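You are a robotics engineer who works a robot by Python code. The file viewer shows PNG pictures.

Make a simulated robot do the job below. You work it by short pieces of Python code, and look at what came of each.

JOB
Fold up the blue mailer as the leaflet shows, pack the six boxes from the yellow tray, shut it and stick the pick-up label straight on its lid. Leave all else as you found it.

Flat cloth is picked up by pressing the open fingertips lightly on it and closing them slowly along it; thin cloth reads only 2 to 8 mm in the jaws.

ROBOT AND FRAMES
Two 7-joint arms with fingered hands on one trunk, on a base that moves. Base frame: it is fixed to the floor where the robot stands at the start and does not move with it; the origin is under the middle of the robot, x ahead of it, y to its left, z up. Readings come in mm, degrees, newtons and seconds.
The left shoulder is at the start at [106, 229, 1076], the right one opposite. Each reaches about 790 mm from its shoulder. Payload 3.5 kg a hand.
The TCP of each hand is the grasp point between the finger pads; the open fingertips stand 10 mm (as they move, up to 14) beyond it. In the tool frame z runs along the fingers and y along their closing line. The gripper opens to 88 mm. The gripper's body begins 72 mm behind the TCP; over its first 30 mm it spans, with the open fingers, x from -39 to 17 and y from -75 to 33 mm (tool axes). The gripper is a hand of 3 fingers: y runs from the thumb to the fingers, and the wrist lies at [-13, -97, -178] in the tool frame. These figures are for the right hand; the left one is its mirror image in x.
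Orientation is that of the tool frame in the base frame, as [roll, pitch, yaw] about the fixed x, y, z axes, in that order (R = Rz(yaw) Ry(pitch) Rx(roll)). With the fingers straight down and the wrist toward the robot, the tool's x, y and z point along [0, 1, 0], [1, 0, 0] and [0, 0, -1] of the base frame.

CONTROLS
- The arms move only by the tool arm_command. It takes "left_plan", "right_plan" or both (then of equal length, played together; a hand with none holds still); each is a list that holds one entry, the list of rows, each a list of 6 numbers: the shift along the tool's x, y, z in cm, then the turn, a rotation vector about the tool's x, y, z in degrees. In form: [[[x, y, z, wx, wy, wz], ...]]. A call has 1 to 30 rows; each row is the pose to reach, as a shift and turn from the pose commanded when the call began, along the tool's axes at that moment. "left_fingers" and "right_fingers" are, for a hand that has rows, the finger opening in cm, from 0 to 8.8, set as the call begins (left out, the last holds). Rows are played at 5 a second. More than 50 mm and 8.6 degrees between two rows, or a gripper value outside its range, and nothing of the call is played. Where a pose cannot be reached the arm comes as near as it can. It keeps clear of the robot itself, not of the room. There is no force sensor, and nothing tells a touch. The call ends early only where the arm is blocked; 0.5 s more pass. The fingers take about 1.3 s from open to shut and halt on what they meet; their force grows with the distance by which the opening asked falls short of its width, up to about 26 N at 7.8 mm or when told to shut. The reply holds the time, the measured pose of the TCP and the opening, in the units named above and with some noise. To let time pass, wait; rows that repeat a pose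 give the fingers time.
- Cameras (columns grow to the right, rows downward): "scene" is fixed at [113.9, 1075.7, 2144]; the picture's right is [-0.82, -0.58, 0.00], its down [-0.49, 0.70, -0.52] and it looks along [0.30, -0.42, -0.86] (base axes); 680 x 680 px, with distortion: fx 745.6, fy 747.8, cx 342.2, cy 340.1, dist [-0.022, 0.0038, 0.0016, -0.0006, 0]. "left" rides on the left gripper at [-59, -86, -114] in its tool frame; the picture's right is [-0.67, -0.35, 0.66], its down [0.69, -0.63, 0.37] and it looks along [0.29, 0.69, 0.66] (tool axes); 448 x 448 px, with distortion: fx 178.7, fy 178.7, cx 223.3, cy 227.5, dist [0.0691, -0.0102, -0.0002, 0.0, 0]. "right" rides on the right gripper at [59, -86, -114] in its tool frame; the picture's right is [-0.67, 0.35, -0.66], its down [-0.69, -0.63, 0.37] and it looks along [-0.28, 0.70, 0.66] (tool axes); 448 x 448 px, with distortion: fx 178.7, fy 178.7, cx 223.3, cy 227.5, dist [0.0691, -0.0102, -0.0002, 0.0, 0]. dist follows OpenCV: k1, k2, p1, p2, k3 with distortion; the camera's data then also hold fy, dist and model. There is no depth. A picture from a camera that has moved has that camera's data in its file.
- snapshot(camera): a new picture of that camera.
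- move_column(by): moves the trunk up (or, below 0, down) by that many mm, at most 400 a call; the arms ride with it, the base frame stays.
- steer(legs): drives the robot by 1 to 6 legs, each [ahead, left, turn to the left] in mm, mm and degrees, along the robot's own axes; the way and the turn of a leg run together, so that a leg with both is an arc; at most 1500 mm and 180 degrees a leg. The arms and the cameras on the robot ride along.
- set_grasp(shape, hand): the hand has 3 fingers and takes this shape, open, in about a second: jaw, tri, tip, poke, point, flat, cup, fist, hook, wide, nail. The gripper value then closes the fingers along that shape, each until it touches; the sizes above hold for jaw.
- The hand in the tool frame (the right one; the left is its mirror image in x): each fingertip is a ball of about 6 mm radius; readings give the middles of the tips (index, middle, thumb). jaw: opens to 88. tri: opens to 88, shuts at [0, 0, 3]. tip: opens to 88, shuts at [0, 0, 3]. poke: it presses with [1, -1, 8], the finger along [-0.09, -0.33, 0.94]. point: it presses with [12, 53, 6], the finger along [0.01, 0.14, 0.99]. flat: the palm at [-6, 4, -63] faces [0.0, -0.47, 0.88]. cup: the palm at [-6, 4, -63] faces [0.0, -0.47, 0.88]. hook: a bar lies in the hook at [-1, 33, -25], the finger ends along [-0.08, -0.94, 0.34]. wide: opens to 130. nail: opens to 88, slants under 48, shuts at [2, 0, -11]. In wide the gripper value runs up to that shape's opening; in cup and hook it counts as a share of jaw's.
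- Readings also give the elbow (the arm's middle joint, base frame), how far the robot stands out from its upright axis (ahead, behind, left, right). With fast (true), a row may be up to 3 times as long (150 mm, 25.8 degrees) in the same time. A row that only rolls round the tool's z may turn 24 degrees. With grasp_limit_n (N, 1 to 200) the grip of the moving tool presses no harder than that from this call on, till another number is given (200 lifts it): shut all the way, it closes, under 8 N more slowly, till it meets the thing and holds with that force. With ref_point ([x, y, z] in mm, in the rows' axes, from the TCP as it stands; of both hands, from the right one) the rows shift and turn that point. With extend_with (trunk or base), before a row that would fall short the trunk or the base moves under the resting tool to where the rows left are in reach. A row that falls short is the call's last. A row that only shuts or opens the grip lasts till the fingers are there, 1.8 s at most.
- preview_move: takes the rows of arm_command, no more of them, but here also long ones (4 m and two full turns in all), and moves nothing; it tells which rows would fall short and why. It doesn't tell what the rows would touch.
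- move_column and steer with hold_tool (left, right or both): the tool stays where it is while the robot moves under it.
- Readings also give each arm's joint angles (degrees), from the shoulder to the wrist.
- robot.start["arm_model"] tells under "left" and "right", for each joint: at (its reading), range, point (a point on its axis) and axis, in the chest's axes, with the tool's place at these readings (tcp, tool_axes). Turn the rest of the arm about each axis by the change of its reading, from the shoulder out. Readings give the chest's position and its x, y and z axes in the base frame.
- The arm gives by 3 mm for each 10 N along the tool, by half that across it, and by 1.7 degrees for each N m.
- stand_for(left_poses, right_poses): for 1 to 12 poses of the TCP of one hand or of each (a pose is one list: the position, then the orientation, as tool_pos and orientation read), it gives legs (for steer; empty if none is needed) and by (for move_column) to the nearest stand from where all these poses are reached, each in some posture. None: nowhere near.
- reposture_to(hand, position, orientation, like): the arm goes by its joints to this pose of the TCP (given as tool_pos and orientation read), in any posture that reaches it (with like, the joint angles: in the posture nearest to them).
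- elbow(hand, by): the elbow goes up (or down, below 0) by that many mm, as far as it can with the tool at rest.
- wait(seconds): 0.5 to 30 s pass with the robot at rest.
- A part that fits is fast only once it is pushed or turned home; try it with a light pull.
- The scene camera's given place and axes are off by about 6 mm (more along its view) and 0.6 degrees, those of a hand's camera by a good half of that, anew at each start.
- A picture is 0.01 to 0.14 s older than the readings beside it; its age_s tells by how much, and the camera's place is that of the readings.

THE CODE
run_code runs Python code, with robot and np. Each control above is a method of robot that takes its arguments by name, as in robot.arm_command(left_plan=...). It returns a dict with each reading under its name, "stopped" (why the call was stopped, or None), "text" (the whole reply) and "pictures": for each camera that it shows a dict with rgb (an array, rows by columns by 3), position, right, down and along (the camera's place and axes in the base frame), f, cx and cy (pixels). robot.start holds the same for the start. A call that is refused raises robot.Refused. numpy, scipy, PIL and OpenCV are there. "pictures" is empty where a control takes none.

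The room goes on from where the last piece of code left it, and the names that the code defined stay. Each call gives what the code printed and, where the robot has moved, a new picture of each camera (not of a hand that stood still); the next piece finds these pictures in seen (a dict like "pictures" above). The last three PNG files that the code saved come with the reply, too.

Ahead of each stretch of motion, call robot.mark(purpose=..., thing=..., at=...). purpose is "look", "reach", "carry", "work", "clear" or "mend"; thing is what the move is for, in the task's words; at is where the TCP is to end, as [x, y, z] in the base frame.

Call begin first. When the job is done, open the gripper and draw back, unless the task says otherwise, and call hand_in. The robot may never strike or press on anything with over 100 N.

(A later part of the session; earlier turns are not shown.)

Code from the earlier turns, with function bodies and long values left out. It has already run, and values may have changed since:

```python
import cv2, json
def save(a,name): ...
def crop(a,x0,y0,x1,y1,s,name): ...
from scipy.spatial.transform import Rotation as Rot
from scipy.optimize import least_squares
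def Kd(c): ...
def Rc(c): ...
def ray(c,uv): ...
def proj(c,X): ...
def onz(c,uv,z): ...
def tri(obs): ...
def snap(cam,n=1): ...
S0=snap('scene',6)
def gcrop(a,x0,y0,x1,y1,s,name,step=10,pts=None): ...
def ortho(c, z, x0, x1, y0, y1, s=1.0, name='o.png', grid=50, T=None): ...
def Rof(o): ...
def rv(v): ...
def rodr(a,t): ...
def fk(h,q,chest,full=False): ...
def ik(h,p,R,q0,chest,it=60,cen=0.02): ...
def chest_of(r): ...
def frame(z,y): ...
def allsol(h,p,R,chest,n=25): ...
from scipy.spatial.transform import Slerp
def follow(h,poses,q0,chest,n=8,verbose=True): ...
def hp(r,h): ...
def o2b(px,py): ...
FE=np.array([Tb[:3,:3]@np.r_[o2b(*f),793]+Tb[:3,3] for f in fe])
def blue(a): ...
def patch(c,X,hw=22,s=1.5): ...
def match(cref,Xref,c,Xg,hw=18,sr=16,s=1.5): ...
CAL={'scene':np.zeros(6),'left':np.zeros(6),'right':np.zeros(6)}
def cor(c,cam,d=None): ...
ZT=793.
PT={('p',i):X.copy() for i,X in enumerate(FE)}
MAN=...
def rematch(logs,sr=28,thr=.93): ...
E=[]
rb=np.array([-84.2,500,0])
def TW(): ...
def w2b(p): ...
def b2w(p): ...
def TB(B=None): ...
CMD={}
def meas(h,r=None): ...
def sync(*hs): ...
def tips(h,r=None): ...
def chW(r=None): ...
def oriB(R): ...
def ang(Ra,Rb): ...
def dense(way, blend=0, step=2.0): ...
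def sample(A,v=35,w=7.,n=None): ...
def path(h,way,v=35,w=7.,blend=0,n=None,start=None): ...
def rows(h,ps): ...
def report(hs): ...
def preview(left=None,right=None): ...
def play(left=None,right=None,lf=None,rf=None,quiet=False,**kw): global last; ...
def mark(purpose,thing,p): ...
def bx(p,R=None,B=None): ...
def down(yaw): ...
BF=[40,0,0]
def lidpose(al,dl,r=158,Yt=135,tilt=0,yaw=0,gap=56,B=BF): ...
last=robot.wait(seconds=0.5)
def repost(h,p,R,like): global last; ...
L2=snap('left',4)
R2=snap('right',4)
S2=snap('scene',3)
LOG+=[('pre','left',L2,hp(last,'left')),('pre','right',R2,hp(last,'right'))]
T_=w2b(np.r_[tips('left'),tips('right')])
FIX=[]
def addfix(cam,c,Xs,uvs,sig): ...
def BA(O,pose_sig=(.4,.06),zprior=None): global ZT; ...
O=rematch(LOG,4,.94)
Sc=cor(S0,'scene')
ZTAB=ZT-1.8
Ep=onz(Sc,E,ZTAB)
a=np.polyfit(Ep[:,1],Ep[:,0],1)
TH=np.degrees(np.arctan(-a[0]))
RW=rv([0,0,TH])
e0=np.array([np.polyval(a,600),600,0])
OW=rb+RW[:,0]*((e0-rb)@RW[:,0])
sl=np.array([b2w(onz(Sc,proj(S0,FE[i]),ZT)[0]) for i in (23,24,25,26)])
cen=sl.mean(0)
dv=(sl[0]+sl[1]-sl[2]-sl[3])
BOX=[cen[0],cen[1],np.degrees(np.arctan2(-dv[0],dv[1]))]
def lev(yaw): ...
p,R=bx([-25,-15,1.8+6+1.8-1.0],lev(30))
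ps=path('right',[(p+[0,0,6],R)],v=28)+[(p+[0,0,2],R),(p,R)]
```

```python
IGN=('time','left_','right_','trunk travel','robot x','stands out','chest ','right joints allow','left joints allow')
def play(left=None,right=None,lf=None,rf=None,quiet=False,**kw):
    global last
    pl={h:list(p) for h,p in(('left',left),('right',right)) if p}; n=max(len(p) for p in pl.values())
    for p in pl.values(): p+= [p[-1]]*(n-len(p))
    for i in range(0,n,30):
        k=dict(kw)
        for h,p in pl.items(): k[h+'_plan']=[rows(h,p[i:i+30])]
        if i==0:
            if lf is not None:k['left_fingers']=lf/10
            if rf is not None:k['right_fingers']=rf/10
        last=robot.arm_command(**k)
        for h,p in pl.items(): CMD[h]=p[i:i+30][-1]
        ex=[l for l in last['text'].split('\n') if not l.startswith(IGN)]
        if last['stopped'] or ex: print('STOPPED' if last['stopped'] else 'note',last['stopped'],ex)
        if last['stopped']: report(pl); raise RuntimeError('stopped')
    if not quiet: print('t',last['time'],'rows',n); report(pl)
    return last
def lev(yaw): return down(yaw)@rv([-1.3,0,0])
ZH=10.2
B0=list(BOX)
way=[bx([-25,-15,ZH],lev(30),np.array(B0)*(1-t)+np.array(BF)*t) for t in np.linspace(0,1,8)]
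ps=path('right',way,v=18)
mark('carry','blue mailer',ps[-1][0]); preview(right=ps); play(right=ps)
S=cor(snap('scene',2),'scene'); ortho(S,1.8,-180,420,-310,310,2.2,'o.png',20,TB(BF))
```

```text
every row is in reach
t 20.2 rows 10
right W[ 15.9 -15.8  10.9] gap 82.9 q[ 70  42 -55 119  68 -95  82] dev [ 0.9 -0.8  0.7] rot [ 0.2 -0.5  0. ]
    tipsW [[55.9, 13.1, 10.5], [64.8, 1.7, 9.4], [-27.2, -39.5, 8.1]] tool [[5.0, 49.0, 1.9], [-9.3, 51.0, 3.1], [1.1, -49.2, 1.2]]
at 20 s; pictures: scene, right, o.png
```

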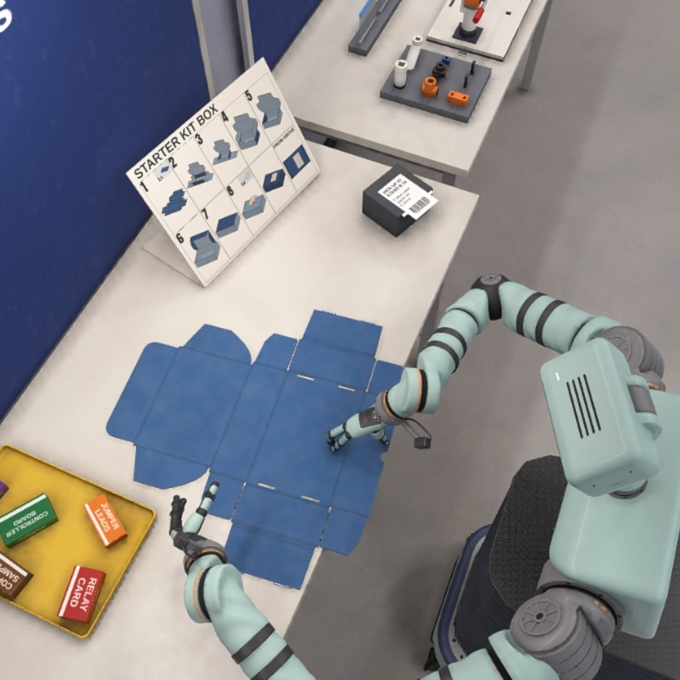

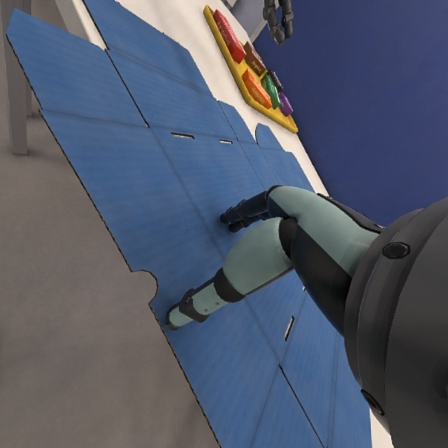

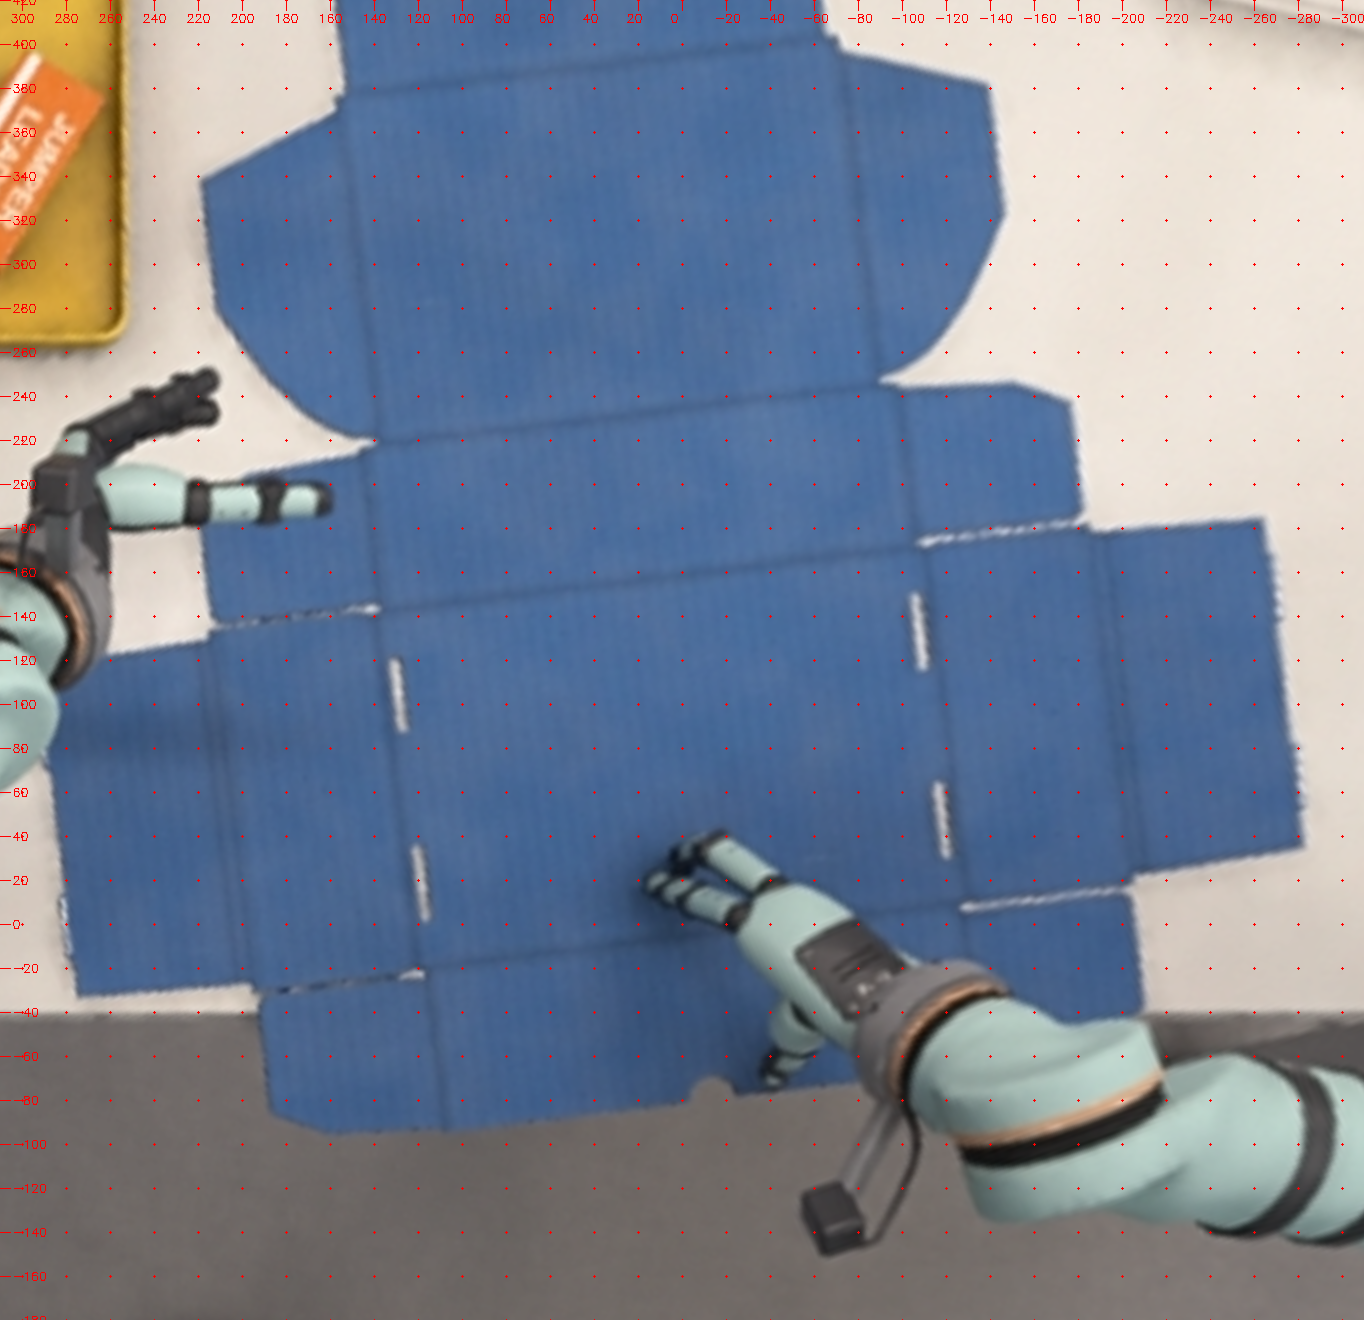

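```python
HX,HY,HE=81.5,125.,122.5
def mir(p): return [(x,-y) for x,y in p]
def mirx(p): return [(-x,y) for x,y in p]
earB=[(85,HE),(154,HE),(150.5,174),(138,199.5),(87,199.5),(85,197)]
dust=[(161,114),(162,124),(168,139),(185,155),(226,180),(286,180),(309,114)]
PAN={'base':(None,None,None,[(-HX,-HY),(HX,-HY),(HX,HY),(-HX,HY)]),
'front':('base',(-HX,0),(0,1),[(-HX,-HE),(-HX,HE),(-156.5,HE),(-156.5,11),(-148,7),(-145.5,0),(-148,-7),(-156.5,-11),(-156.5,-HE)]),
'back':('base',(HX,0),(0,-1),[(HX,-HE),(HX,HE),(156.5,HE),(156.5,-HE)]),
'lid':('back',(156.5,0),(0,-1),[(156.5,-114),(156.5,114),(316,114),(316,-114)]),
'tuck':('lid',(316,0),(0,-1),[(316,-109.5),(316,109.5),(366,109.5),(379,104),(385,91),(385,-91),(379,-104),(366,-109.5)])}
for s,sg,f in(('L',1,lambda p:p),('R',-1,mir)):
    PAN['eF'+s]=('front',(0,sg*HE),(sg,0),f(mirx(earB)));PAN['eB'+s]=('back',(0,sg*HE),(sg,0),f(earB));PAN['d'+s]=('lid',(0,sg*114),(sg,0),f(dust))
    PAN['o'+s]=('base',(0,sg*HY),(sg,0),f([(-82,HY),(82,HY),(82,200.5),(-82,200.5)]))
    PAN['s'+s]=('o'+s,(0,sg*200.5),(sg,0),f([(-78.5,200.5),(78.5,200.5),(78.5,207.5),(-78.5,207.5)]))
    PAN['i'+s]=('s'+s,(0,sg*207.5),(sg,0),f([(-78.5,207.5),(78.5,207.5),(75.5,280),(58,280),(56,283),(30,283),(28,280),(-28,280),(-30,283),(-56,283),(-58,280),(-75.5,280)]))
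ST={k:0. for k in PAN if k!='base'}; ST.update(x=117.,y=6.,th=6.8,pitch=0.,z=0.,roll=0.)
def PT_(k,st_):
    par,pt,ax,_=PAN[k]; T=np.eye(4)
    if par is None:
        Rp=rv([0,-st_['pitch'],0])@rv([st_['roll'],0,0]); T[:3,:3]=Rp@rv([0,0,st_['th']]); T[:3,3]=Rp@np.array([st_['x'],st_['y'],1.0])+[0,0,st_['z']]; return T
    R=rodr(np.array([ax[0],ax[1],0.]),np.radians(st_[k])); p=np.array([pt[0],pt[1],0.]); T[:3,:3]=R;T[:3,3]=p-R@p
    return PT_(par,st_)@T
def MP(k,xy,st_=None,n=0):
    T=PT_(k,ST if st_ is None else st_); xy=np.array(xy,float).reshape(-1,2); o=np.c_[xy,np.full(len(xy),n)]@T[:3,:3].T+T[:3,3]; return o if len(o)>1 else o[0]
SLOT=[[(sx*26,sy*119.3),(sx*60.5,sy*119.3)] for sx in(1,-1) for sy in(1,-1)]
def overlay(c,name,box=None,s=3,st_=None,draw=True,pts=None,step=10):
    H,W=c['rgb'].shape[:2]; x0,y0,x1,y1=box or (0,0,W,H); im=gcrop(c['rgb'],x0,y0,x1,y1,s,name,step,None if pts is None else proj(c,w2b(pts)))
    if draw:
      for k,poly,cl in [(k,PAN[k][3],True) for k in PAN]+[('base',q,False) for q in SLOT]:
        P_=MP(k,poly,st_); P_=np.r_[P_,P_[:1]] if cl else P_
        for a,b in zip(P_,P_[1:]):
            Q=w2b(np.linspace(a,b,12)); q=(Q-c['position'])@Rc(c).T; ok=(q[:,2]>10)&(np.hypot(q[:,0],q[:,1])<1.9*q[:,2])
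            if ok.sum()<2: continue
            uv=(proj(c,Q[ok])-[x0,y0]+.5)*s; cv2.polylines(im,[np.round(uv*8).astype(np.int32)],False,(255,255,0),1,cv2.LINE_AA,3)
    save(im,name); return im
def fit(picks,free,prior=None):
    # picks: (camera, panel, (X,Y), (u,v))
    def res(x):
        s_=dict(ST);s_.update(zip(free,x)); r=[proj(c,w2b(MP(k,xy,s_)))[0]-uv for c,k,xy,uv in picks]
        return np.r_[np.concatenate(r),0.01*(x-x0)]
    x0=np.array([ST[k] for k in free]); s=least_squares(res,x0,loss='soft_l1'); ST.update({k:float(v) for k,v in zip(free,s.x)})
    print({k:round(ST[k],1) for k in free},'res',s.fun[:2*len(picks)].reshape(-1,2).round(1).tolist())
    global BOX; BOX=[ST['x'],ST['y'],ST['th']]
def o2uv(c,px,py,B,z=1.8,x1=420,y1=310,s=2.2): return proj(c,w2b(bx([x1-px/s,y1-py/s,z][::1],None,B)))[0]
def opick(px,py): return proj(S,w2b(bx([420-py/2.2,310-px/2.2,1.8],None,BF)))[0]
fit([(S,'base',(43.2,119.3),opick(399,695)),(S,'base',(-43.2,119.3),opick(421,883)),(S,'base',(43.2,-119.3),opick(920,631)),(S,'base',(-43.2,-119.3),opick(942,820)),(S,'dL',(286,180),opick(201,182)),(S,'dR',(286,-180),opick(990,85))],['x','y','th'])
Rr=cor(snap('right',2),'right');overlay(Rr,'r0.png',s=2.5);overlay(S,'s0.png',(90,290,450,610),3)
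```

```text
{'x': 115.9, 'y': 4.9, 'th': 6.9} res [[-0.1, 0.0], [0.1, -0.1], [0.1, 0.1], [0.1, -0.1], [-0.1, -0.3], [-0.1, 0.4]]
at 20 s; pictures: r0.png, s0.png
```

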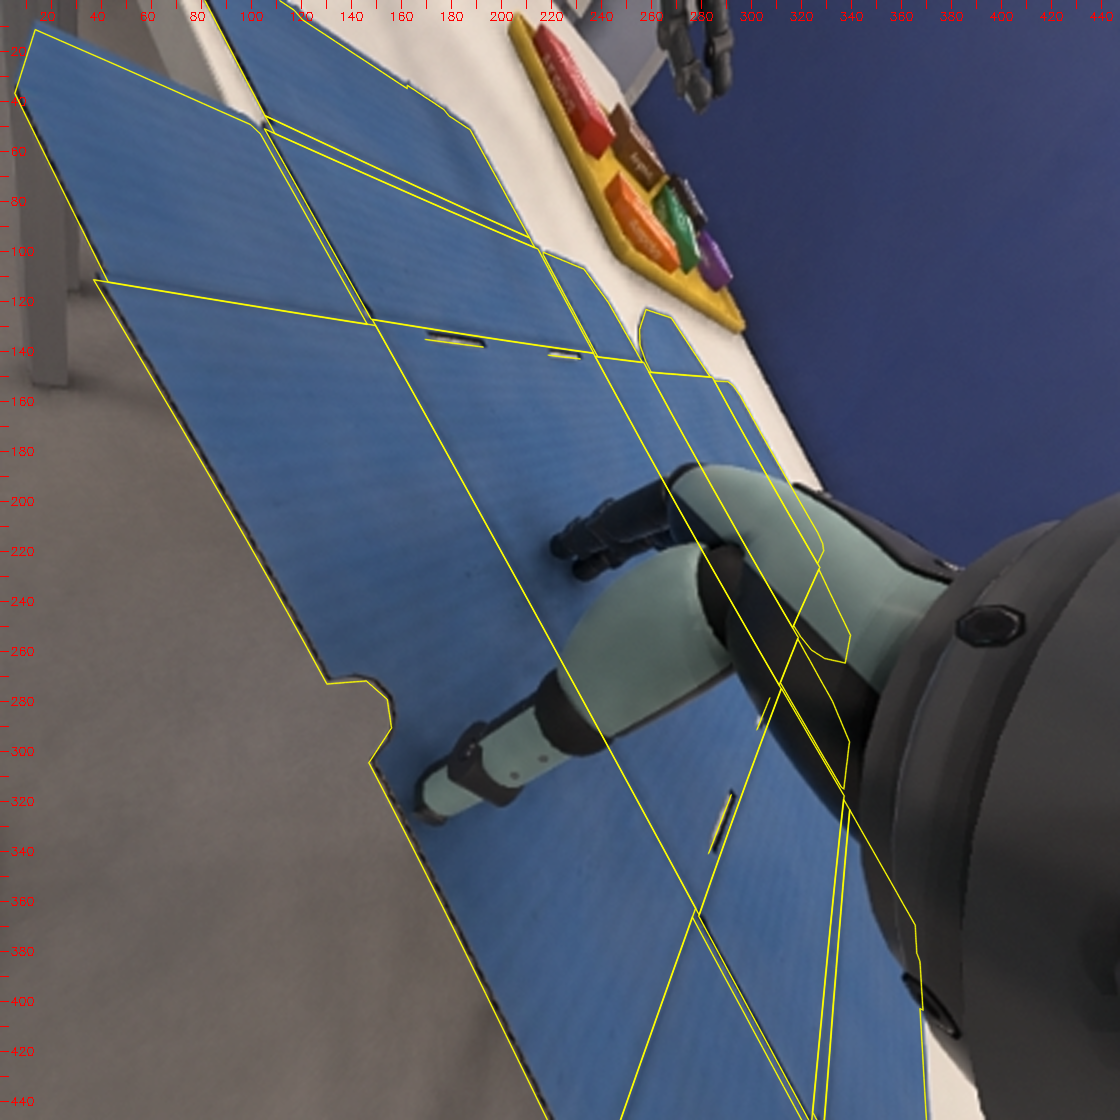

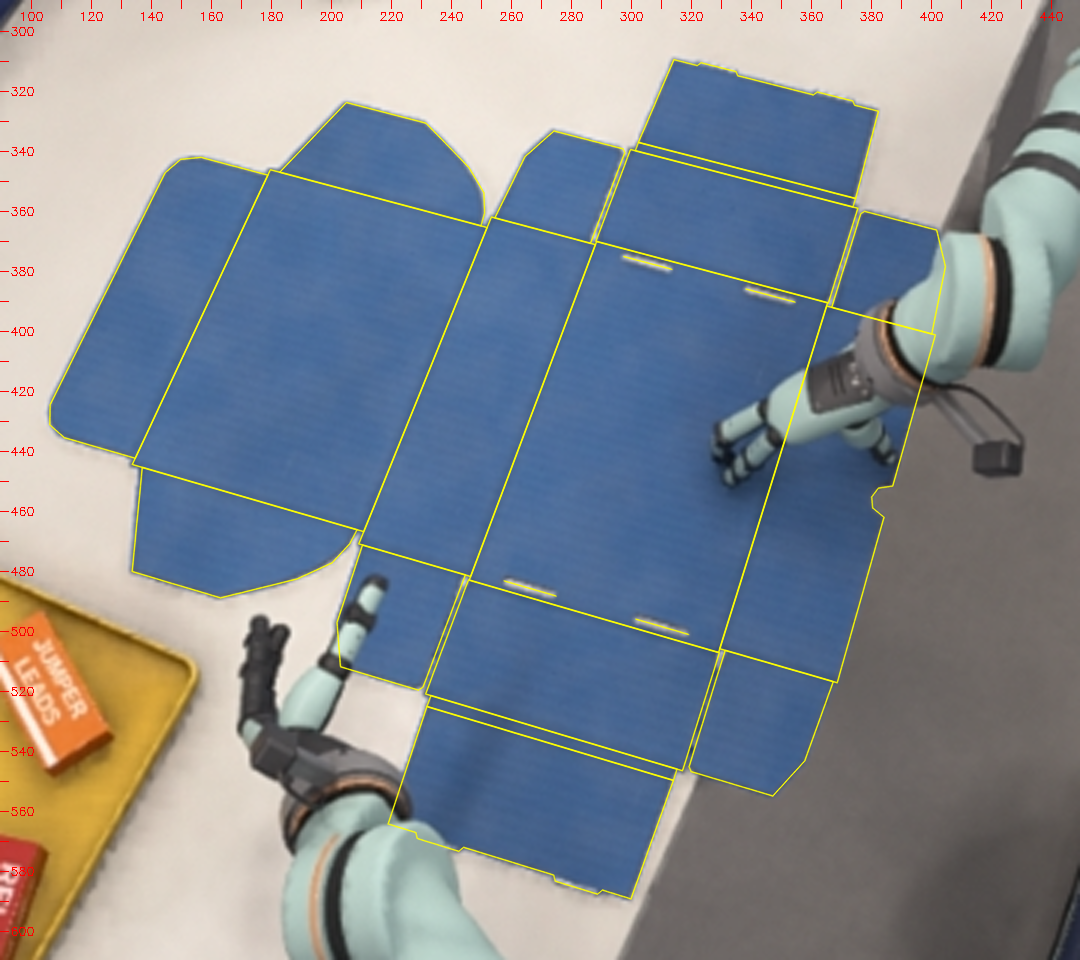

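```python
p,R=bx([-18,-10,14],down(45))
ps=path('right',[(CMD['right'][0]+[4,0,12],CMD['right'][1]),(p+[-15,0,8],R),(p,R)],v=25,blend=12)
mark('mend','blue mailer',p); play(right=ps)
last=robot.set_grasp(shape='wide',hand='right'); report(['right'])
Rr=cor(snap('right',2),'right');overlay(Rr,'r0.png',(100,150,380,400),4,draw=False)
Ll=cor(snap('left',2),'left');overlay(Ll,'l0.png',(200,280,448,448),5,draw=False,pts=tips('right'))
```

```text
t 21.8 rows 6
right W[97.8 -7.  12.5] gap 82.8 q[ 75  39 -51  93  84 -76  33] dev [-1.4  0.3 -1.5] rot [0.2 0.2 0.1]
    tipsW [[124.0, 34.8, 10.6], [135.4, 27.1, 9.5], [66.4, -47.9, 12.1]] tool [[5.0, 49.0, 1.9], [-8.7, 50.0, 2.9], [-0.4, -51.6, 0.3]]
right W[97.6 -7.2 12.4] gap 117.9 q[ 74  39 -51  93  83 -76  33] dev [-1.6 -0.  -1.6] rot [ 0.2  0.1 -0.1]
    tipsW [[135.5, 49.3, 20.8], [147.4, 41.4, 22.6], [55.5, -61.1, 23.1]] tool [[5.2, 67.9, -8.3], [-9.0, 69.0, -10.2], [-0.1, -68.4, -10.9]]
at 23 s; pictures: scene, right, r0.png, l0.png
```

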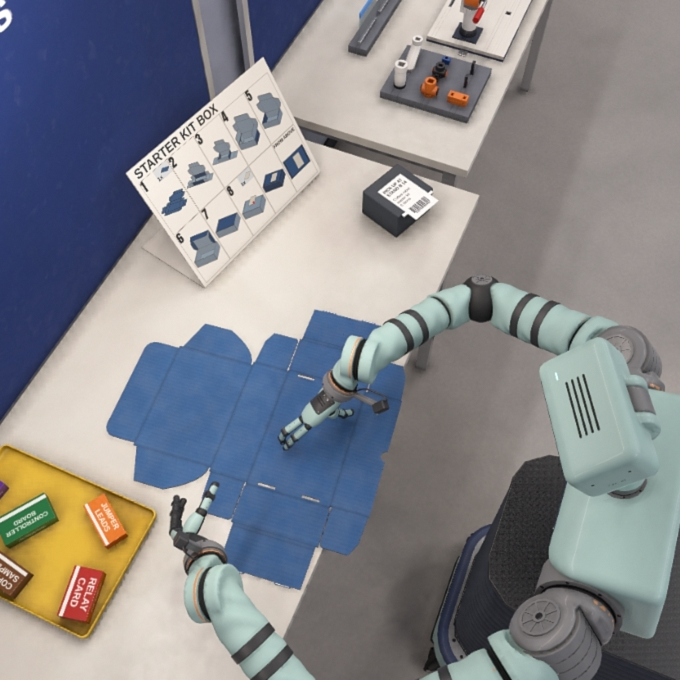

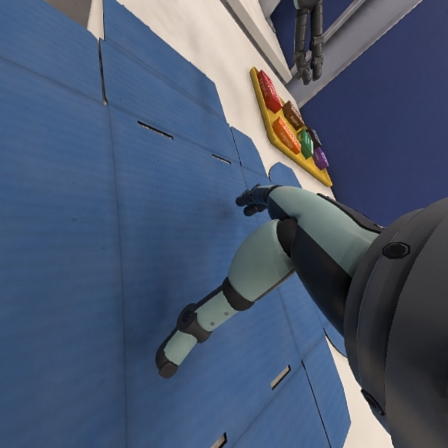

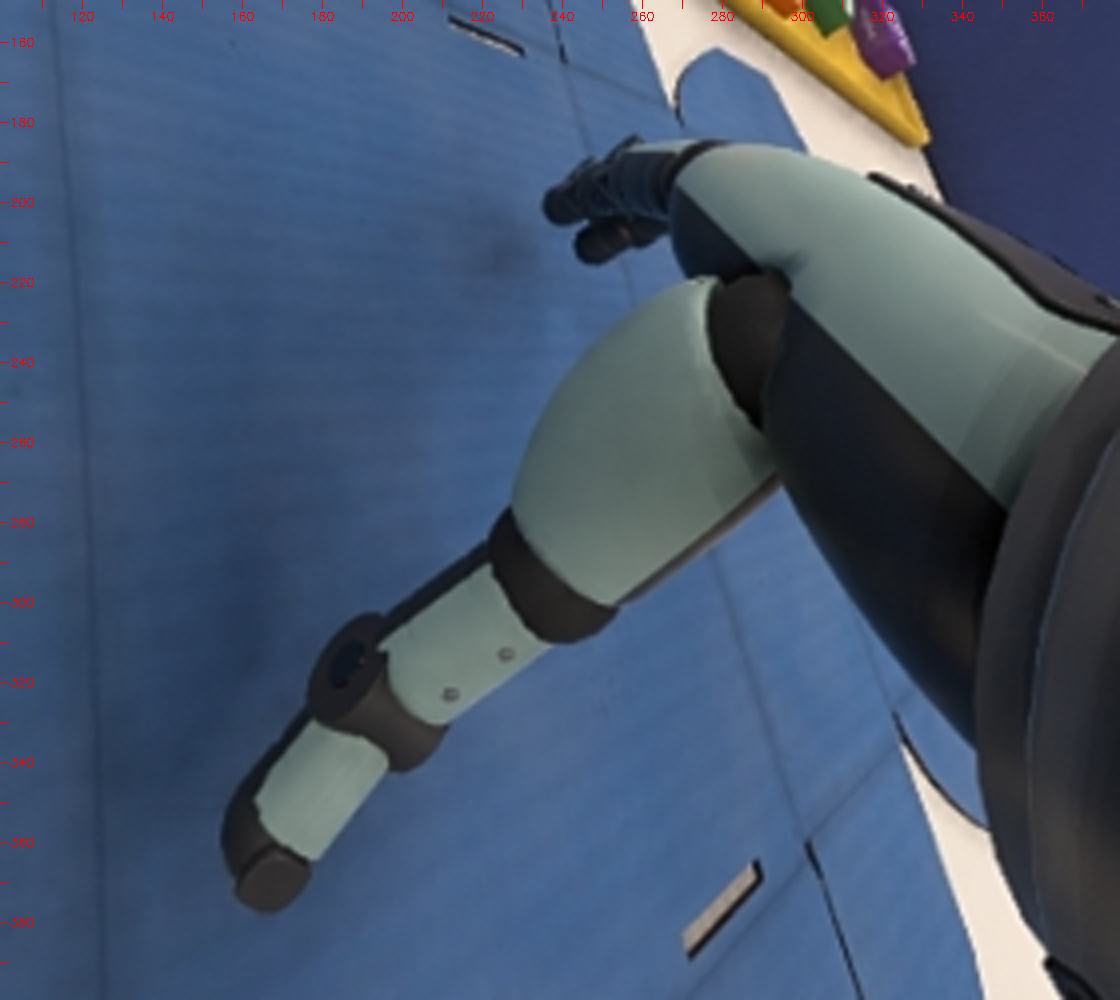

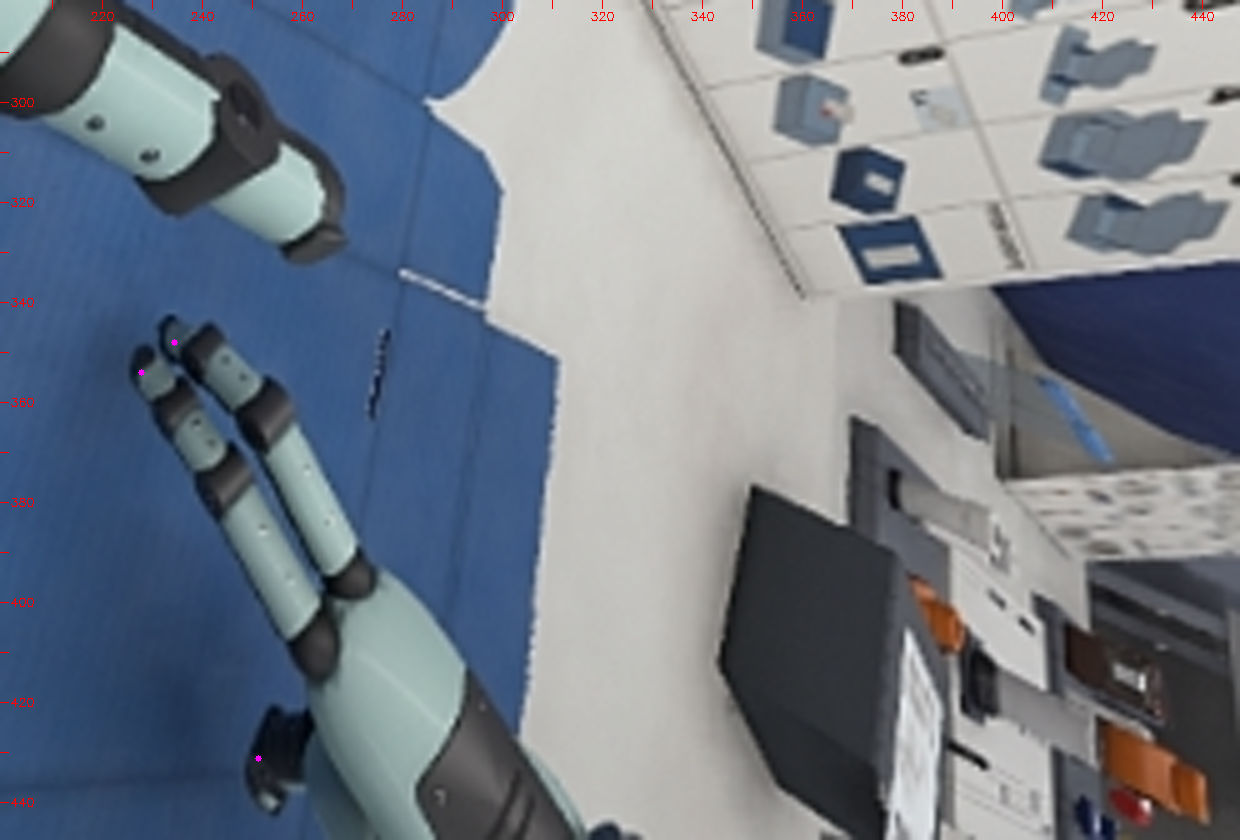

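```python
sync('right')
def levw(yaw): return down(yaw)@rv([-1.1,0,0])
p,R=bx([-18,-10,-5],levw(45))
ps=[(p+[0,0,10],R),(p+[0,0,3],R),(p,R)]
mark('reach','blue mailer',p); play(right=ps)
```

```text
t 23.8 rows 3
right W[100.2  -7.5  -3.6] gap 129.1 q[ 72  38 -51  93  80 -73  32] dev [ 1.  -0.2  1.4] rot [-0.2 -0.2  0.1]
    tipsW [[139.5, 52.1, 9.6], [151.4, 42.4, 9.2], [56.1, -63.1, 8.0]] tool [[5.6, 71.4, -11.9], [-9.7, 71.0, -11.4], [0.5, -70.8, -13.0]]
at 24 s; pictures: scene, right
```

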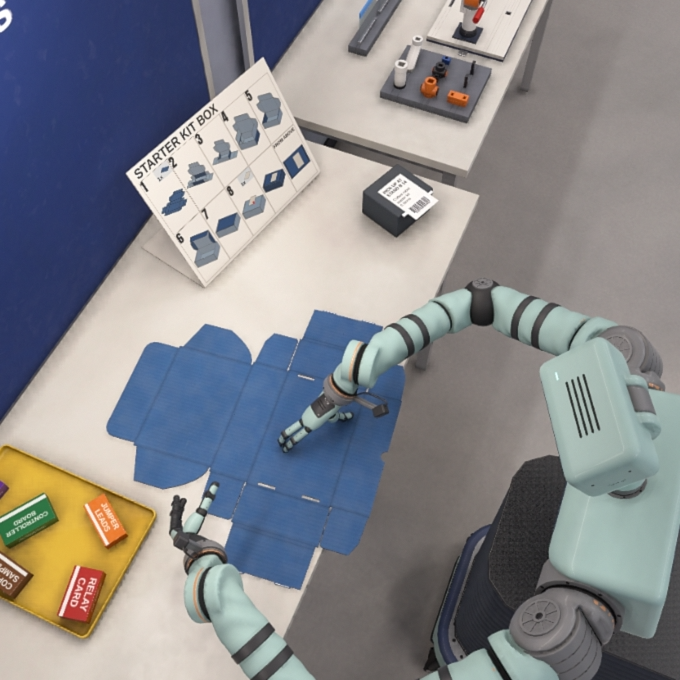

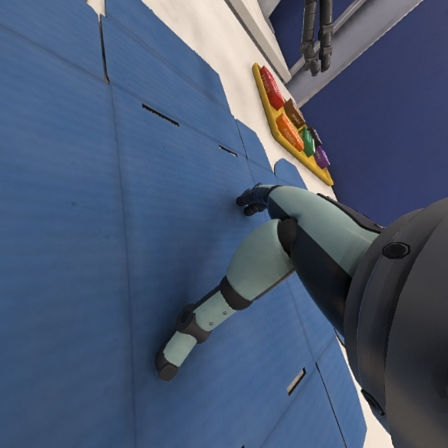

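```python
B0=np.array(BOX);BFa=np.array(BF,float)
def hold(t,z=-8): return bx([-18,-10,z],levw(45)@rv([.3,0,0]),B0*(1-t)+BFa*t)
ps=[hold(0)]+[hold(t) for t in (.06,.18,.3,.36)]
mark('carry','blue mailer',hold(1)[0]); play(right=ps)
ST['x'],ST['y'],ST['th']=B0*.64+BFa*.36
S=cor(snap('scene',1),'scene');overlay(S,'s0.png',(90,290,450,610),3)
```

```text
t 25.2 rows 5
right W[73.5 -8.9 -4.5] gap 129.4 q[ 71  40 -52 100  77 -76  40] dev [ 2.1 -0.7  3.5] rot [-0.1 -0.2  0.2]
    tipsW [[115.3, 49.0, 8.3], [127.9, 41.0, 8.8], [27.2, -63.9, 7.2]] tool [[5.6, 71.4, -11.9], [-9.2, 73.4, -12.3], [-0.4, -71.7, -12.7]]
at 25 s; pictures: scene, right, s0.png
```

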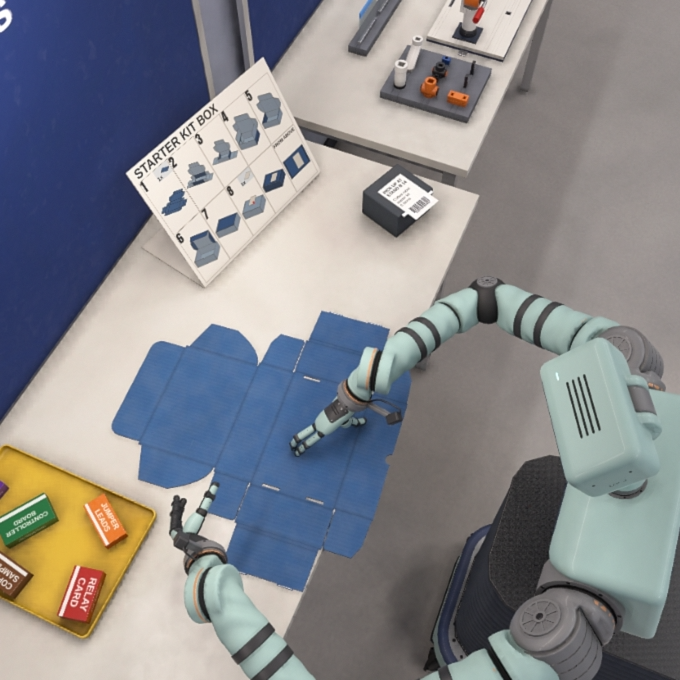

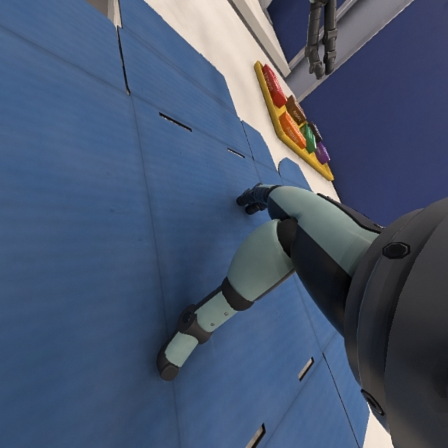

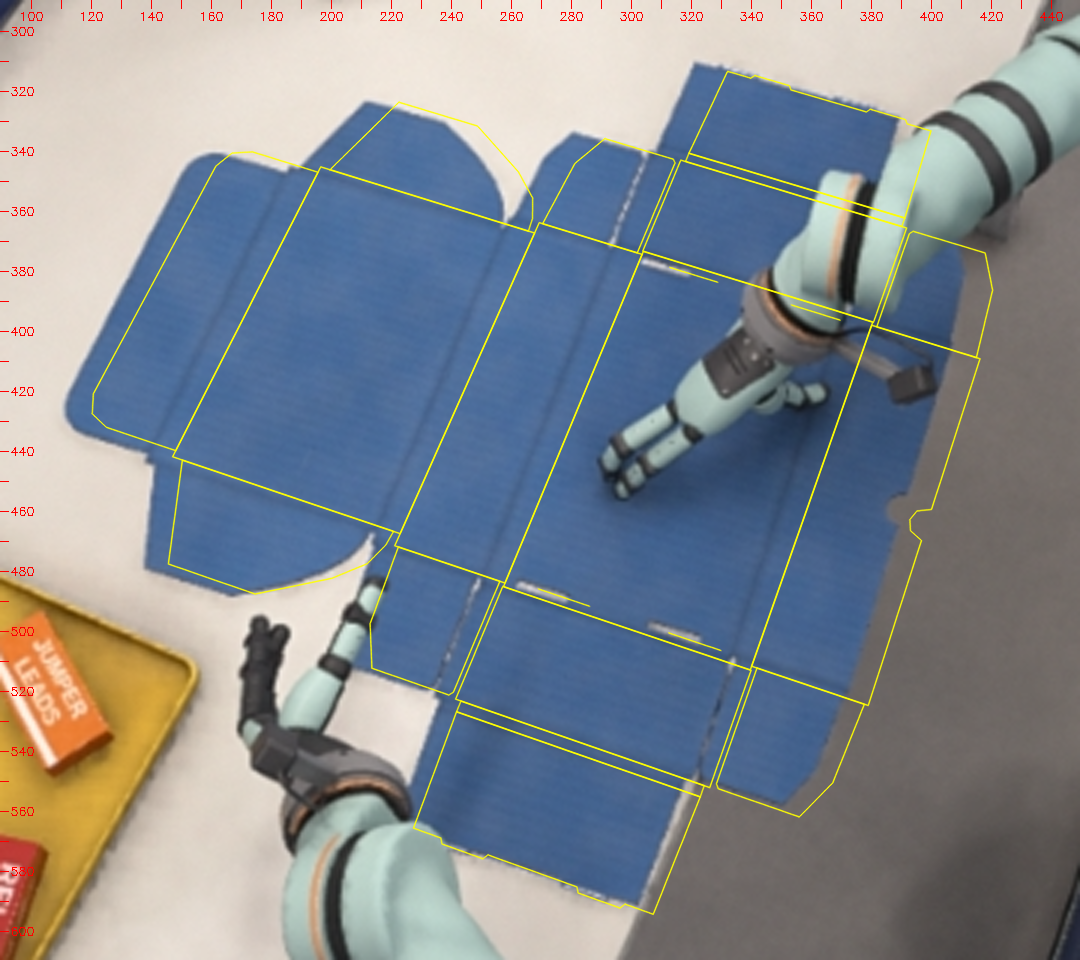

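```python
def sp(X,Y,x0=90,y0=290,s=3): return (x0+(X+.5)/s-.5,y0+(Y+.5)/s-.5)
fit([(S,'base',(43.2,119.3),sp(543,591)),(S,'base',(-43.2,119.3),sp(674,632)),(S,'base',(43.2,-119.3),sp(666,268)),(S,'dL',(286,180),sp(145,567)),(S,'dR',(286,-180),sp(366,101)),(S,'iR',(75.5,-280),sp(695,63))],['x','y','th'])
def tilt(t,yaw,roll=0):
    t=np.radians(t);y=np.radians(yaw); h=np.array([np.cos(y),np.sin(y),0]); return frame(h*np.cos(t)+[0,0,-np.sin(t)],h*np.sin(t)+[0,0,np.cos(t)])@rv([0,0,roll])
def fwtip(al,r=58,off=8,Y=85):
    a=np.radians(al); er=np.array([-np.cos(a),0,np.sin(a)]); n=np.array([np.sin(a),0,np.cos(a)]); return np.array([-HX,Y,1])+er*r-n*off
TH50=np.array([0,-31,3.])
for t,yw,ro in((30,-35,0),(30,-45,0),(35,-20,0),(30,-45,25),(30,-45,-25),(35,-30,-30)):
    R=tilt(t,yw,ro); print(t,yw,ro)
    w=[('now',*CMD['left']),('via',np.array([0,200,120.]),tilt(30,-55,60*0+ro)@rv([0,0,-45])),('pre',*bx(fwtip(0,95,22)-R@TH50,R)),('0',*bx(fwtip(0,58,18)-R@TH50,R)),('60',*bx(fwtip(60)-R@TH50,R)),('120',*bx(fwtip(120)-R@TH50,R))]
    follow('left',w,last['left_joint angles'],chW())
print(Rot.from_matrix(tilt(30,-55).T@CMD['left'][1]).as_rotvec(degrees=True))
```

```text
{'x': 104.8, 'y': 4.3, 'th': 5.9} res [[-0.2, 0.1], [-0.0, 0.0], [-0.2, -0.4], [0.2, 0.1], [0.3, 0.1], [-0.0, 0.1]]
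30 -35 0
  now      [ 59.  54. -19.  80. 103. -66. 116.] err 0.0 0.0 [-176.  438.  143.]
  via      [  9.  48.   1. 137.  46. -32.  60.] err 0.0 0.0 [-386.  466.   36.]
  pre      [ -6.  16. -27. 132.   0. -10.   9.] err 0.0 0.0 [-484.  315.  -39.]
  0        [  2.  18. -26. 128.  -5. -13.  21.] err 0.0 0.0 [-440.  326.  -45.]
  60       [ 12.  21. -24. 135.   4. -30.  28.] err 0.0 0.0 [-385.  337.  -45.]
  120      [ 22.  24. -22. 126.   5. -30.  34.] err 0.0 0.0 [-325.  351.  -32.]
30 -45 0
  now      [ 59.  54. -19.  80. 103. -66. 116.] err 0.0 0.0 [-176.  438.  143.]
  via      [  9.  48.   1. 137.  46. -32.  60.] err 0.0 0.0 [-386.  466.   36.]
  pre      [  1.  29. -28. 131.  12.  -7.   9.] err 0.0 0.0 [-442.  376.  -26.]
  0        [  8.  29. -27. 127.  15.  -8.  12.] err 0.0 0.0 [-405.  380.  -28.]
  60       [ 15.  30. -22. 133.  23. -24.  17.] err 0.0 0.0 [-363.  379.  -26.]
  120      [ 25.  33. -22. 123.  26. -21.  20.] err 0.0 0.0 [-307.  388.  -10.]
35 -20 0
  now      [ 59.  54. -19.  80. 103. -66. 116.] err 0.0 0.0 [-176.  438.  143.]
  via      [  9.  48.   1. 137.  46. -32.  60.] err 0.0 0.0 [-386.  466.   36.]
  pre      [-10.   5. -33. 133. -37. -24.  38.] err 3.2 0.4 [-506.  254.  -40.]
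  0        [  5.  16. -35. 130. -39. -38.  59.] err 0.0 0.0 [-430.  309.  -51.]
  60       [ 12.  12. -30. 137. -17. -50.  44.] err 0.0 0.0 [-387.  287.  -56.]
  120      [ 25.  18. -27. 129. -12. -53.  52.] err 0.0 0.0 [-316.  314.  -41.]
30 -45 25
  now      [ 59.  54. -19.  80. 103. -66. 116.] err 0.0 0.0 [-176.  438.  143.]
  via      [ 12.  71. -11. 128.  54.   5.  26.] err 0.0 0.0 [-362.  526.  135.]
  pre      [ 12.  45. -37. 131.  17.  -3.  -5.] err 0.0 0.0 [-376.  442.   14.]
  0        [ 19.  46. -37. 126.  19.  -2.  -3.] err 0.0 0.0 [-341.  444.   21.]
  60       [ 26.  49. -32. 131.  30. -13.   2.] err 0.0 0.0 [-307.  450.   38.]
  120      [ 37.  52. -35. 121.  35.  -7.   2.] err 0.0 0.0 [-259.  452.   67.]
30 -45 -25
  now      [ 59.  54. -19.  80. 103. -66. 116.] err 0.0 0.0 [-176.  438.  143.]
  via      [ 14.  37.   3. 142.  45. -66.  92.] err 9.2 1.2 [-365.  422.   -0.]
  pre      [ -7.  13. -25. 132.  -3. -14.  34.] err 15.7 2.0 [-490.  302.  -40.]
  0        [  2.  16. -24. 128.  -9. -18.  47.] err 0.0 0.0 [-444.  318.  -47.]
  60       [ 11.  18. -22. 135.   3. -35.  50.] err 0.0 0.0 [-390.  327.  -48.]
  120      [ 21.  22. -19. 126.   6. -35.  55.] err 0.0 0.0 [-330.  339.  -37.]
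35 -30 -30
  now      [ 59.  54. -19.  80. 103. -66. 116.] err 0.0 0.0 [-176.  438.  143.]
  via      [ 15.  35.   3. 142.  47. -73.  98.] err 15.8 2.1 [-358.  415.   -5.]
  pre      [ -8.   7. -35. 134. -45. -37.  77.] err 34.3 4.6 [-497.  265.  -42.]
  0        [  3.  12. -33. 130. -38. -44.  82.] err 0.0 0.0 [-442.  290.  -53.]
  60       [ 11.   9. -29. 137. -20. -57.  70.] err 0.0 0.0 [-393.  273.  -58.]
  120      [ 23.  14. -25. 129. -13. -60.  76.] err 0.0 0.0 [-325.  294.  -48.]
[   9.11  -34.54 -125.88]
at 25 s; pictures: none, as the robot has not moved
```

```python
FI60=np.array([2,36,3.])
for t,yw,ro in((20,-50,-125),(20,-50,-105),(25,-45,-90),(25,-55,-110),(20,-60,-120)):
    R=tilt(t,yw,ro); print(t,yw,ro,R[:,1])
    w=[('now',*CMD['left']),('via',np.array([-40,200,110.]),R),('pre',*bx(fwtip(0,95,22,120)-R@FI60,R)),('0',*bx(fwtip(0,55,18)-R@FI60,R)),('60',*bx(fwtip(60)-R@FI60,R)),('120',*bx(fwtip(120)-R@FI60,R))]
    follow('left',w,last['left_joint angles'],chW())
```

```text
20 -50 -125 [ 0.5   0.68 -0.54]
  now      [ 59.  54. -19.  80. 103. -66. 116.] err 0.0 0.0 [-176.  438.  143.]
  via      [  23.    1.   11.  142.   68. -141.  154.] err 70.6 12.8 [-327.  245.  -52.]
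  pre      [-15. -10. -34. 142.  -5. -81. 131.] err 90.5 14.5 [-522.  174.  -24.]
  0        [ -0. -10. -34. 137.  -4. -89. 141.] err 18.7 2.5 [-454.  175.  -45.]
  60       [  14.  -14.  -30.  141.    6. -112.  147.] err 0.1 0.0 [-385.  154.  -45.]
  120      [  26.  -13.  -19.  133.   14. -113.  148.] err 0.1 0.0 [-326.  157.  -39.]
20 -50 -105 [ 0.68  0.69 -0.24]
  now      [ 59.  54. -19.  80. 103. -66. 116.] err 0.0 0.0 [-176.  438.  143.]
  via      [  10.   14.    4.  142.   47. -101.  127.] err 92.4 13.7 [-392.  319.  -50.]
  pre      [-20.  -3. -36. 142. -20. -55. 118.] err 100.3 14.4 [-553.  208.  -16.]
  0        [ -6.  -4. -37. 135. -20. -66. 127.] err 0.1 0.0 [-487.  205.  -43.]
  60       [  6.  -6. -36. 141. -10. -87. 129.] err 0.1 0.0 [-424.  194.  -54.]
  120      [ 19.  -5. -26. 133.  -0. -90. 131.] err 0.0 0.0 [-359.  199.  -54.]
25 -45 -90 [0.71 0.71 0.  ]
  now      [ 59.  54. -19.  80. 103. -66. 116.] err 0.0 0.0 [-176.  438.  143.]
  via      [  7.  11.   0. 142.  33. -92. 109.] err 103.9 14.8 [-412.  300.  -54.]
  pre      [-20.  -1. -39. 138. -38. -50. 118.] err 105.1 14.6 [-556.  217.  -15.]
  0        [ -6.  -2. -40. 131. -35. -61. 124.] err 0.0 0.0 [-489.  214.  -44.]
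  60       [  5.  -3. -40. 138. -22. -81. 123.] err 0.0 0.0 [-430.  207.  -55.]
  120      [ 17.  -2. -31. 131. -12. -84. 124.] err 0.0 0.0 [-364.  212.  -56.]
25 -55 -110 [ 0.69  0.66 -0.31]
  now      [ 59.  54. -19.  80. 103. -66. 116.] err 0.0 0.0 [-176.  438.  143.]
  via      [  17.   20.    7.  142.   63. -116.  139.] err 73.8 12.0 [-351.  347.  -38.]
  pre      [-17.  -6. -33. 142.  -6. -70. 112.] err 93.7 14.3 [-537.  195.  -22.]
  0        [ -1.  -4. -34. 138.  -6. -81. 126.] err 17.0 2.2 [-462.  207.  -50.]
  60       [  12.   -7.  -32.  142.    5. -103.  131.] err 1.8 0.3 [-394.  187.  -54.]
  120      [  24.   -6.  -22.  134.   13. -104.  133.] err 0.1 0.0 [-332.  194.  -49.]
20 -60 -120 [ 0.66  0.58 -0.47]
  now      [ 59.  54. -19.  80. 103. -66. 116.] err 0.0 0.0 [-176.  438.  143.]
  via      [  18.   27.   10.  142.   73. -112.  147.] err 53.7 8.8 [-348.  378.  -25.]
  pre      [-16.  -7. -27. 142.  10. -76. 113.] err 83.7 12.8 [-530.  190.  -24.]
  0        [ -1.  -5. -29. 140.   8. -84. 128.] err 33.6 4.4 [-457.  207.  -51.]
  60       [  13.   -9.  -25.  142.   18. -107.  135.] err 13.3 2.0 [-389.  181.  -53.]
  120      [  25.   -7.  -16.  135.   25. -108.  137.] err 6.5 1.0 [-327.  191.  -47.]
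at 25 s; pictures: none, as the robot has not moved
```

```python
RFw=tilt(38,-25+BOX[2]*0)
def fwpath(al):
    Rb=rv([0,0,-BOX[2]])@RFw
    if al<=38: return fwtip(al,75,1,85)-7*Rb[:,1]+20*Rb[:,2]
    t=fwtip(38,75,1,85)-7*Rb[:,1]+20*Rb[:,2]; q=fwtip(38,56,8,t[1]); k=max(0,1-(al-38)/30)
    return fwtip(al,56,8,t[1])+k*(t-q)
def Lfw(al,d=(0,0,0)): return bx(fwpath(al)+d)-RFw@TH50,RFw
sync('left')
pre=Lfw(0,(-28,14,-6)); und=Lfw(0,(0,0,-7))
sl_=Slerp([0,1],Rot.from_matrix([CMD['left'][1],RFw]))
Lp=path('left',[(np.array([90,230,130.]),sl_(.4).as_matrix()),(np.array([-20,190,90.]),sl_(.8).as_matrix()),(pre[0]+[0,10,30],RFw),pre,und],v=40,w=7.8,blend=20)
Rh=levw(45)@rv([.3,0,0]); p,R=bx([22,-10,-7],Rh)
Rp=path('right',[(CMD['right'][0]+[0,0,14],CMD['right'][1]),(p+[0,0,14],R),(p+[0,0,4],R)],v=18,blend=8)+[(p,R)]
print(len(Lp),len(Rp)); preview(left=Lp)
o=follow('left',[(str(i),*x) for i,x in enumerate(Lp)][::3]+[('e',*Lp[-1]),('60',*Lfw(60)),('120',*Lfw(120))],last['left_joint angles'],chW(),n=3)
print([ (x[0]+x[1]@TH50).round() for x in Lp[-8:]])
```

```text
19 7
left hand would fall short: row 14, 15, 16 (row 14: joint 4 at its end (1 is at the shoulder); short by 26.0 mm and 7.0 degrees; another posture of the arm reaches the last pose; with extend_with the robot looks for a place from which the rows are in reach)
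  0        [ 59.  57. -22.  84. 102. -61. 115.] err 0.0 0.0 [-186.  453.  152.]
  3        [ 48.  64. -19. 103.  86. -54. 111.] err 0.0 0.0 [-233.  487.  149.]
  6        [ 33.  61.  -7. 120.  69. -58. 103.] err 0.0 0.0 [-280.  492.  109.]
  9        [ 21.  49.  -1. 134.  53. -61.  86.] err 0.0 0.0 [-325.  466.   48.]
  12       [  9.  39.  -2. 142.  37. -55.  61.] err 14.0 1.8 [-387.  433.    6.]
  15       [ -3.  10. -18. 142.  21. -41.  11.] err 25.2 3.2 [-470.  290.  -47.]
  18       [  1.  11. -27. 131.   0. -28.  17.] err 0.0 0.0 [-449.  290.  -52.]
  e        [  3.  15. -29. 131.  -8. -30.  28.] err 0.0 0.0 [-438.  309.  -50.]
  60       [ 15.  15. -25. 137.   7. -49.  30.] err 0.0 0.0 [-370.  308.  -52.]
  120      [ 26.  21. -22. 128.  10. -48.  37.] err 0.0 0.0 [-308.  329.  -35.]
[array([-21., 193.,  80.]), array([-36., 189.,  72.]), array([-49., 169.,  56.]), array([-60., 140.,  37.]), array([-71., 110.,  19.]), array([-78.,  85.,  -7.]), array([-62.,  73., -24.]), array([-49.,  68., -25.])]
at 25 s; pictures: scene
```

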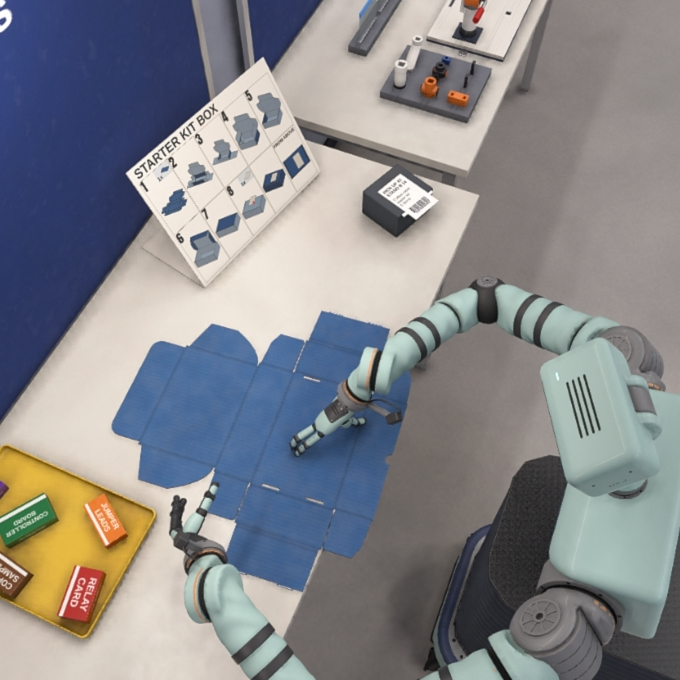

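```python
def tp(t,R): return np.array(t,float)-R@TH50,R
Lp=path('left',[(np.array([130,200,120.]),sl_(.45).as_matrix()),tp([30,135,55],sl_(.9).as_matrix()),tp([-40,95,26],RFw),tp([-76,80,14],RFw),tp([-77,78,-24],RFw),und],v=40,w=7.8,blend=14)
print(len(Lp)); t=preview(left=Lp); print([ (x[0]+x[1]@TH50).round() for x in Lp[-9:]])
if 'every row' in t:
    mark('reach','blue mailer front wall',Lp[-1][0]); play(left=Lp,right=Rp,lf=50)
    Ll=cor(snap('left',1),'left');overlay(Ll,'l0.png',s=2.2,pts=tips('left'))
```

```text
21
every row is in reach
[array([ 50., 149.,  71.]), array([ 41., 143.,  64.]), array([ 32., 136.,  56.]), array([  5., 121.,  44.]), array([-25., 103.,  32.]), array([-57.,  88.,  20.]), array([-77.,  79.,  -6.]), array([-62.,  73., -24.]), array([-49.,  68., -25.])]
t 30.6 rows 21
left W[-33.1  61.4  -2. ] gap 49.0 q[ 23  42 -51 132 -34 -53  88] dev [ 0.9  0.4 -3.5] rot [-0.  -0.1  0.1]
    tipsW [[-16.3, 48.1, 20.3], [-10.1, 60.3, 20.3], [-49.6, 68.6, -27.6]] tool [[-5.0, 30.4, 2.7], [8.7, 30.7, 3.1], [-0.4, -31.2, 1.5]]
right W[130.8  -4.   -4.2] gap 130.1 q[ 75  35 -51  84  81 -72  27] dev [ 3.1 -0.6  2.8] rot [ 0.1 -0.3 -0.1]
    tipsW [[170.9, 54.2, 9.6], [182.4, 45.7, 8.6], [86.3, -59.5, 8.8]] tool [[5.7, 70.7, -12.5], [-8.6, 71.3, -11.5], [-0.7, -70.9, -14.4]]
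at 31 s; pictures: scene, right, left, l0.png
```

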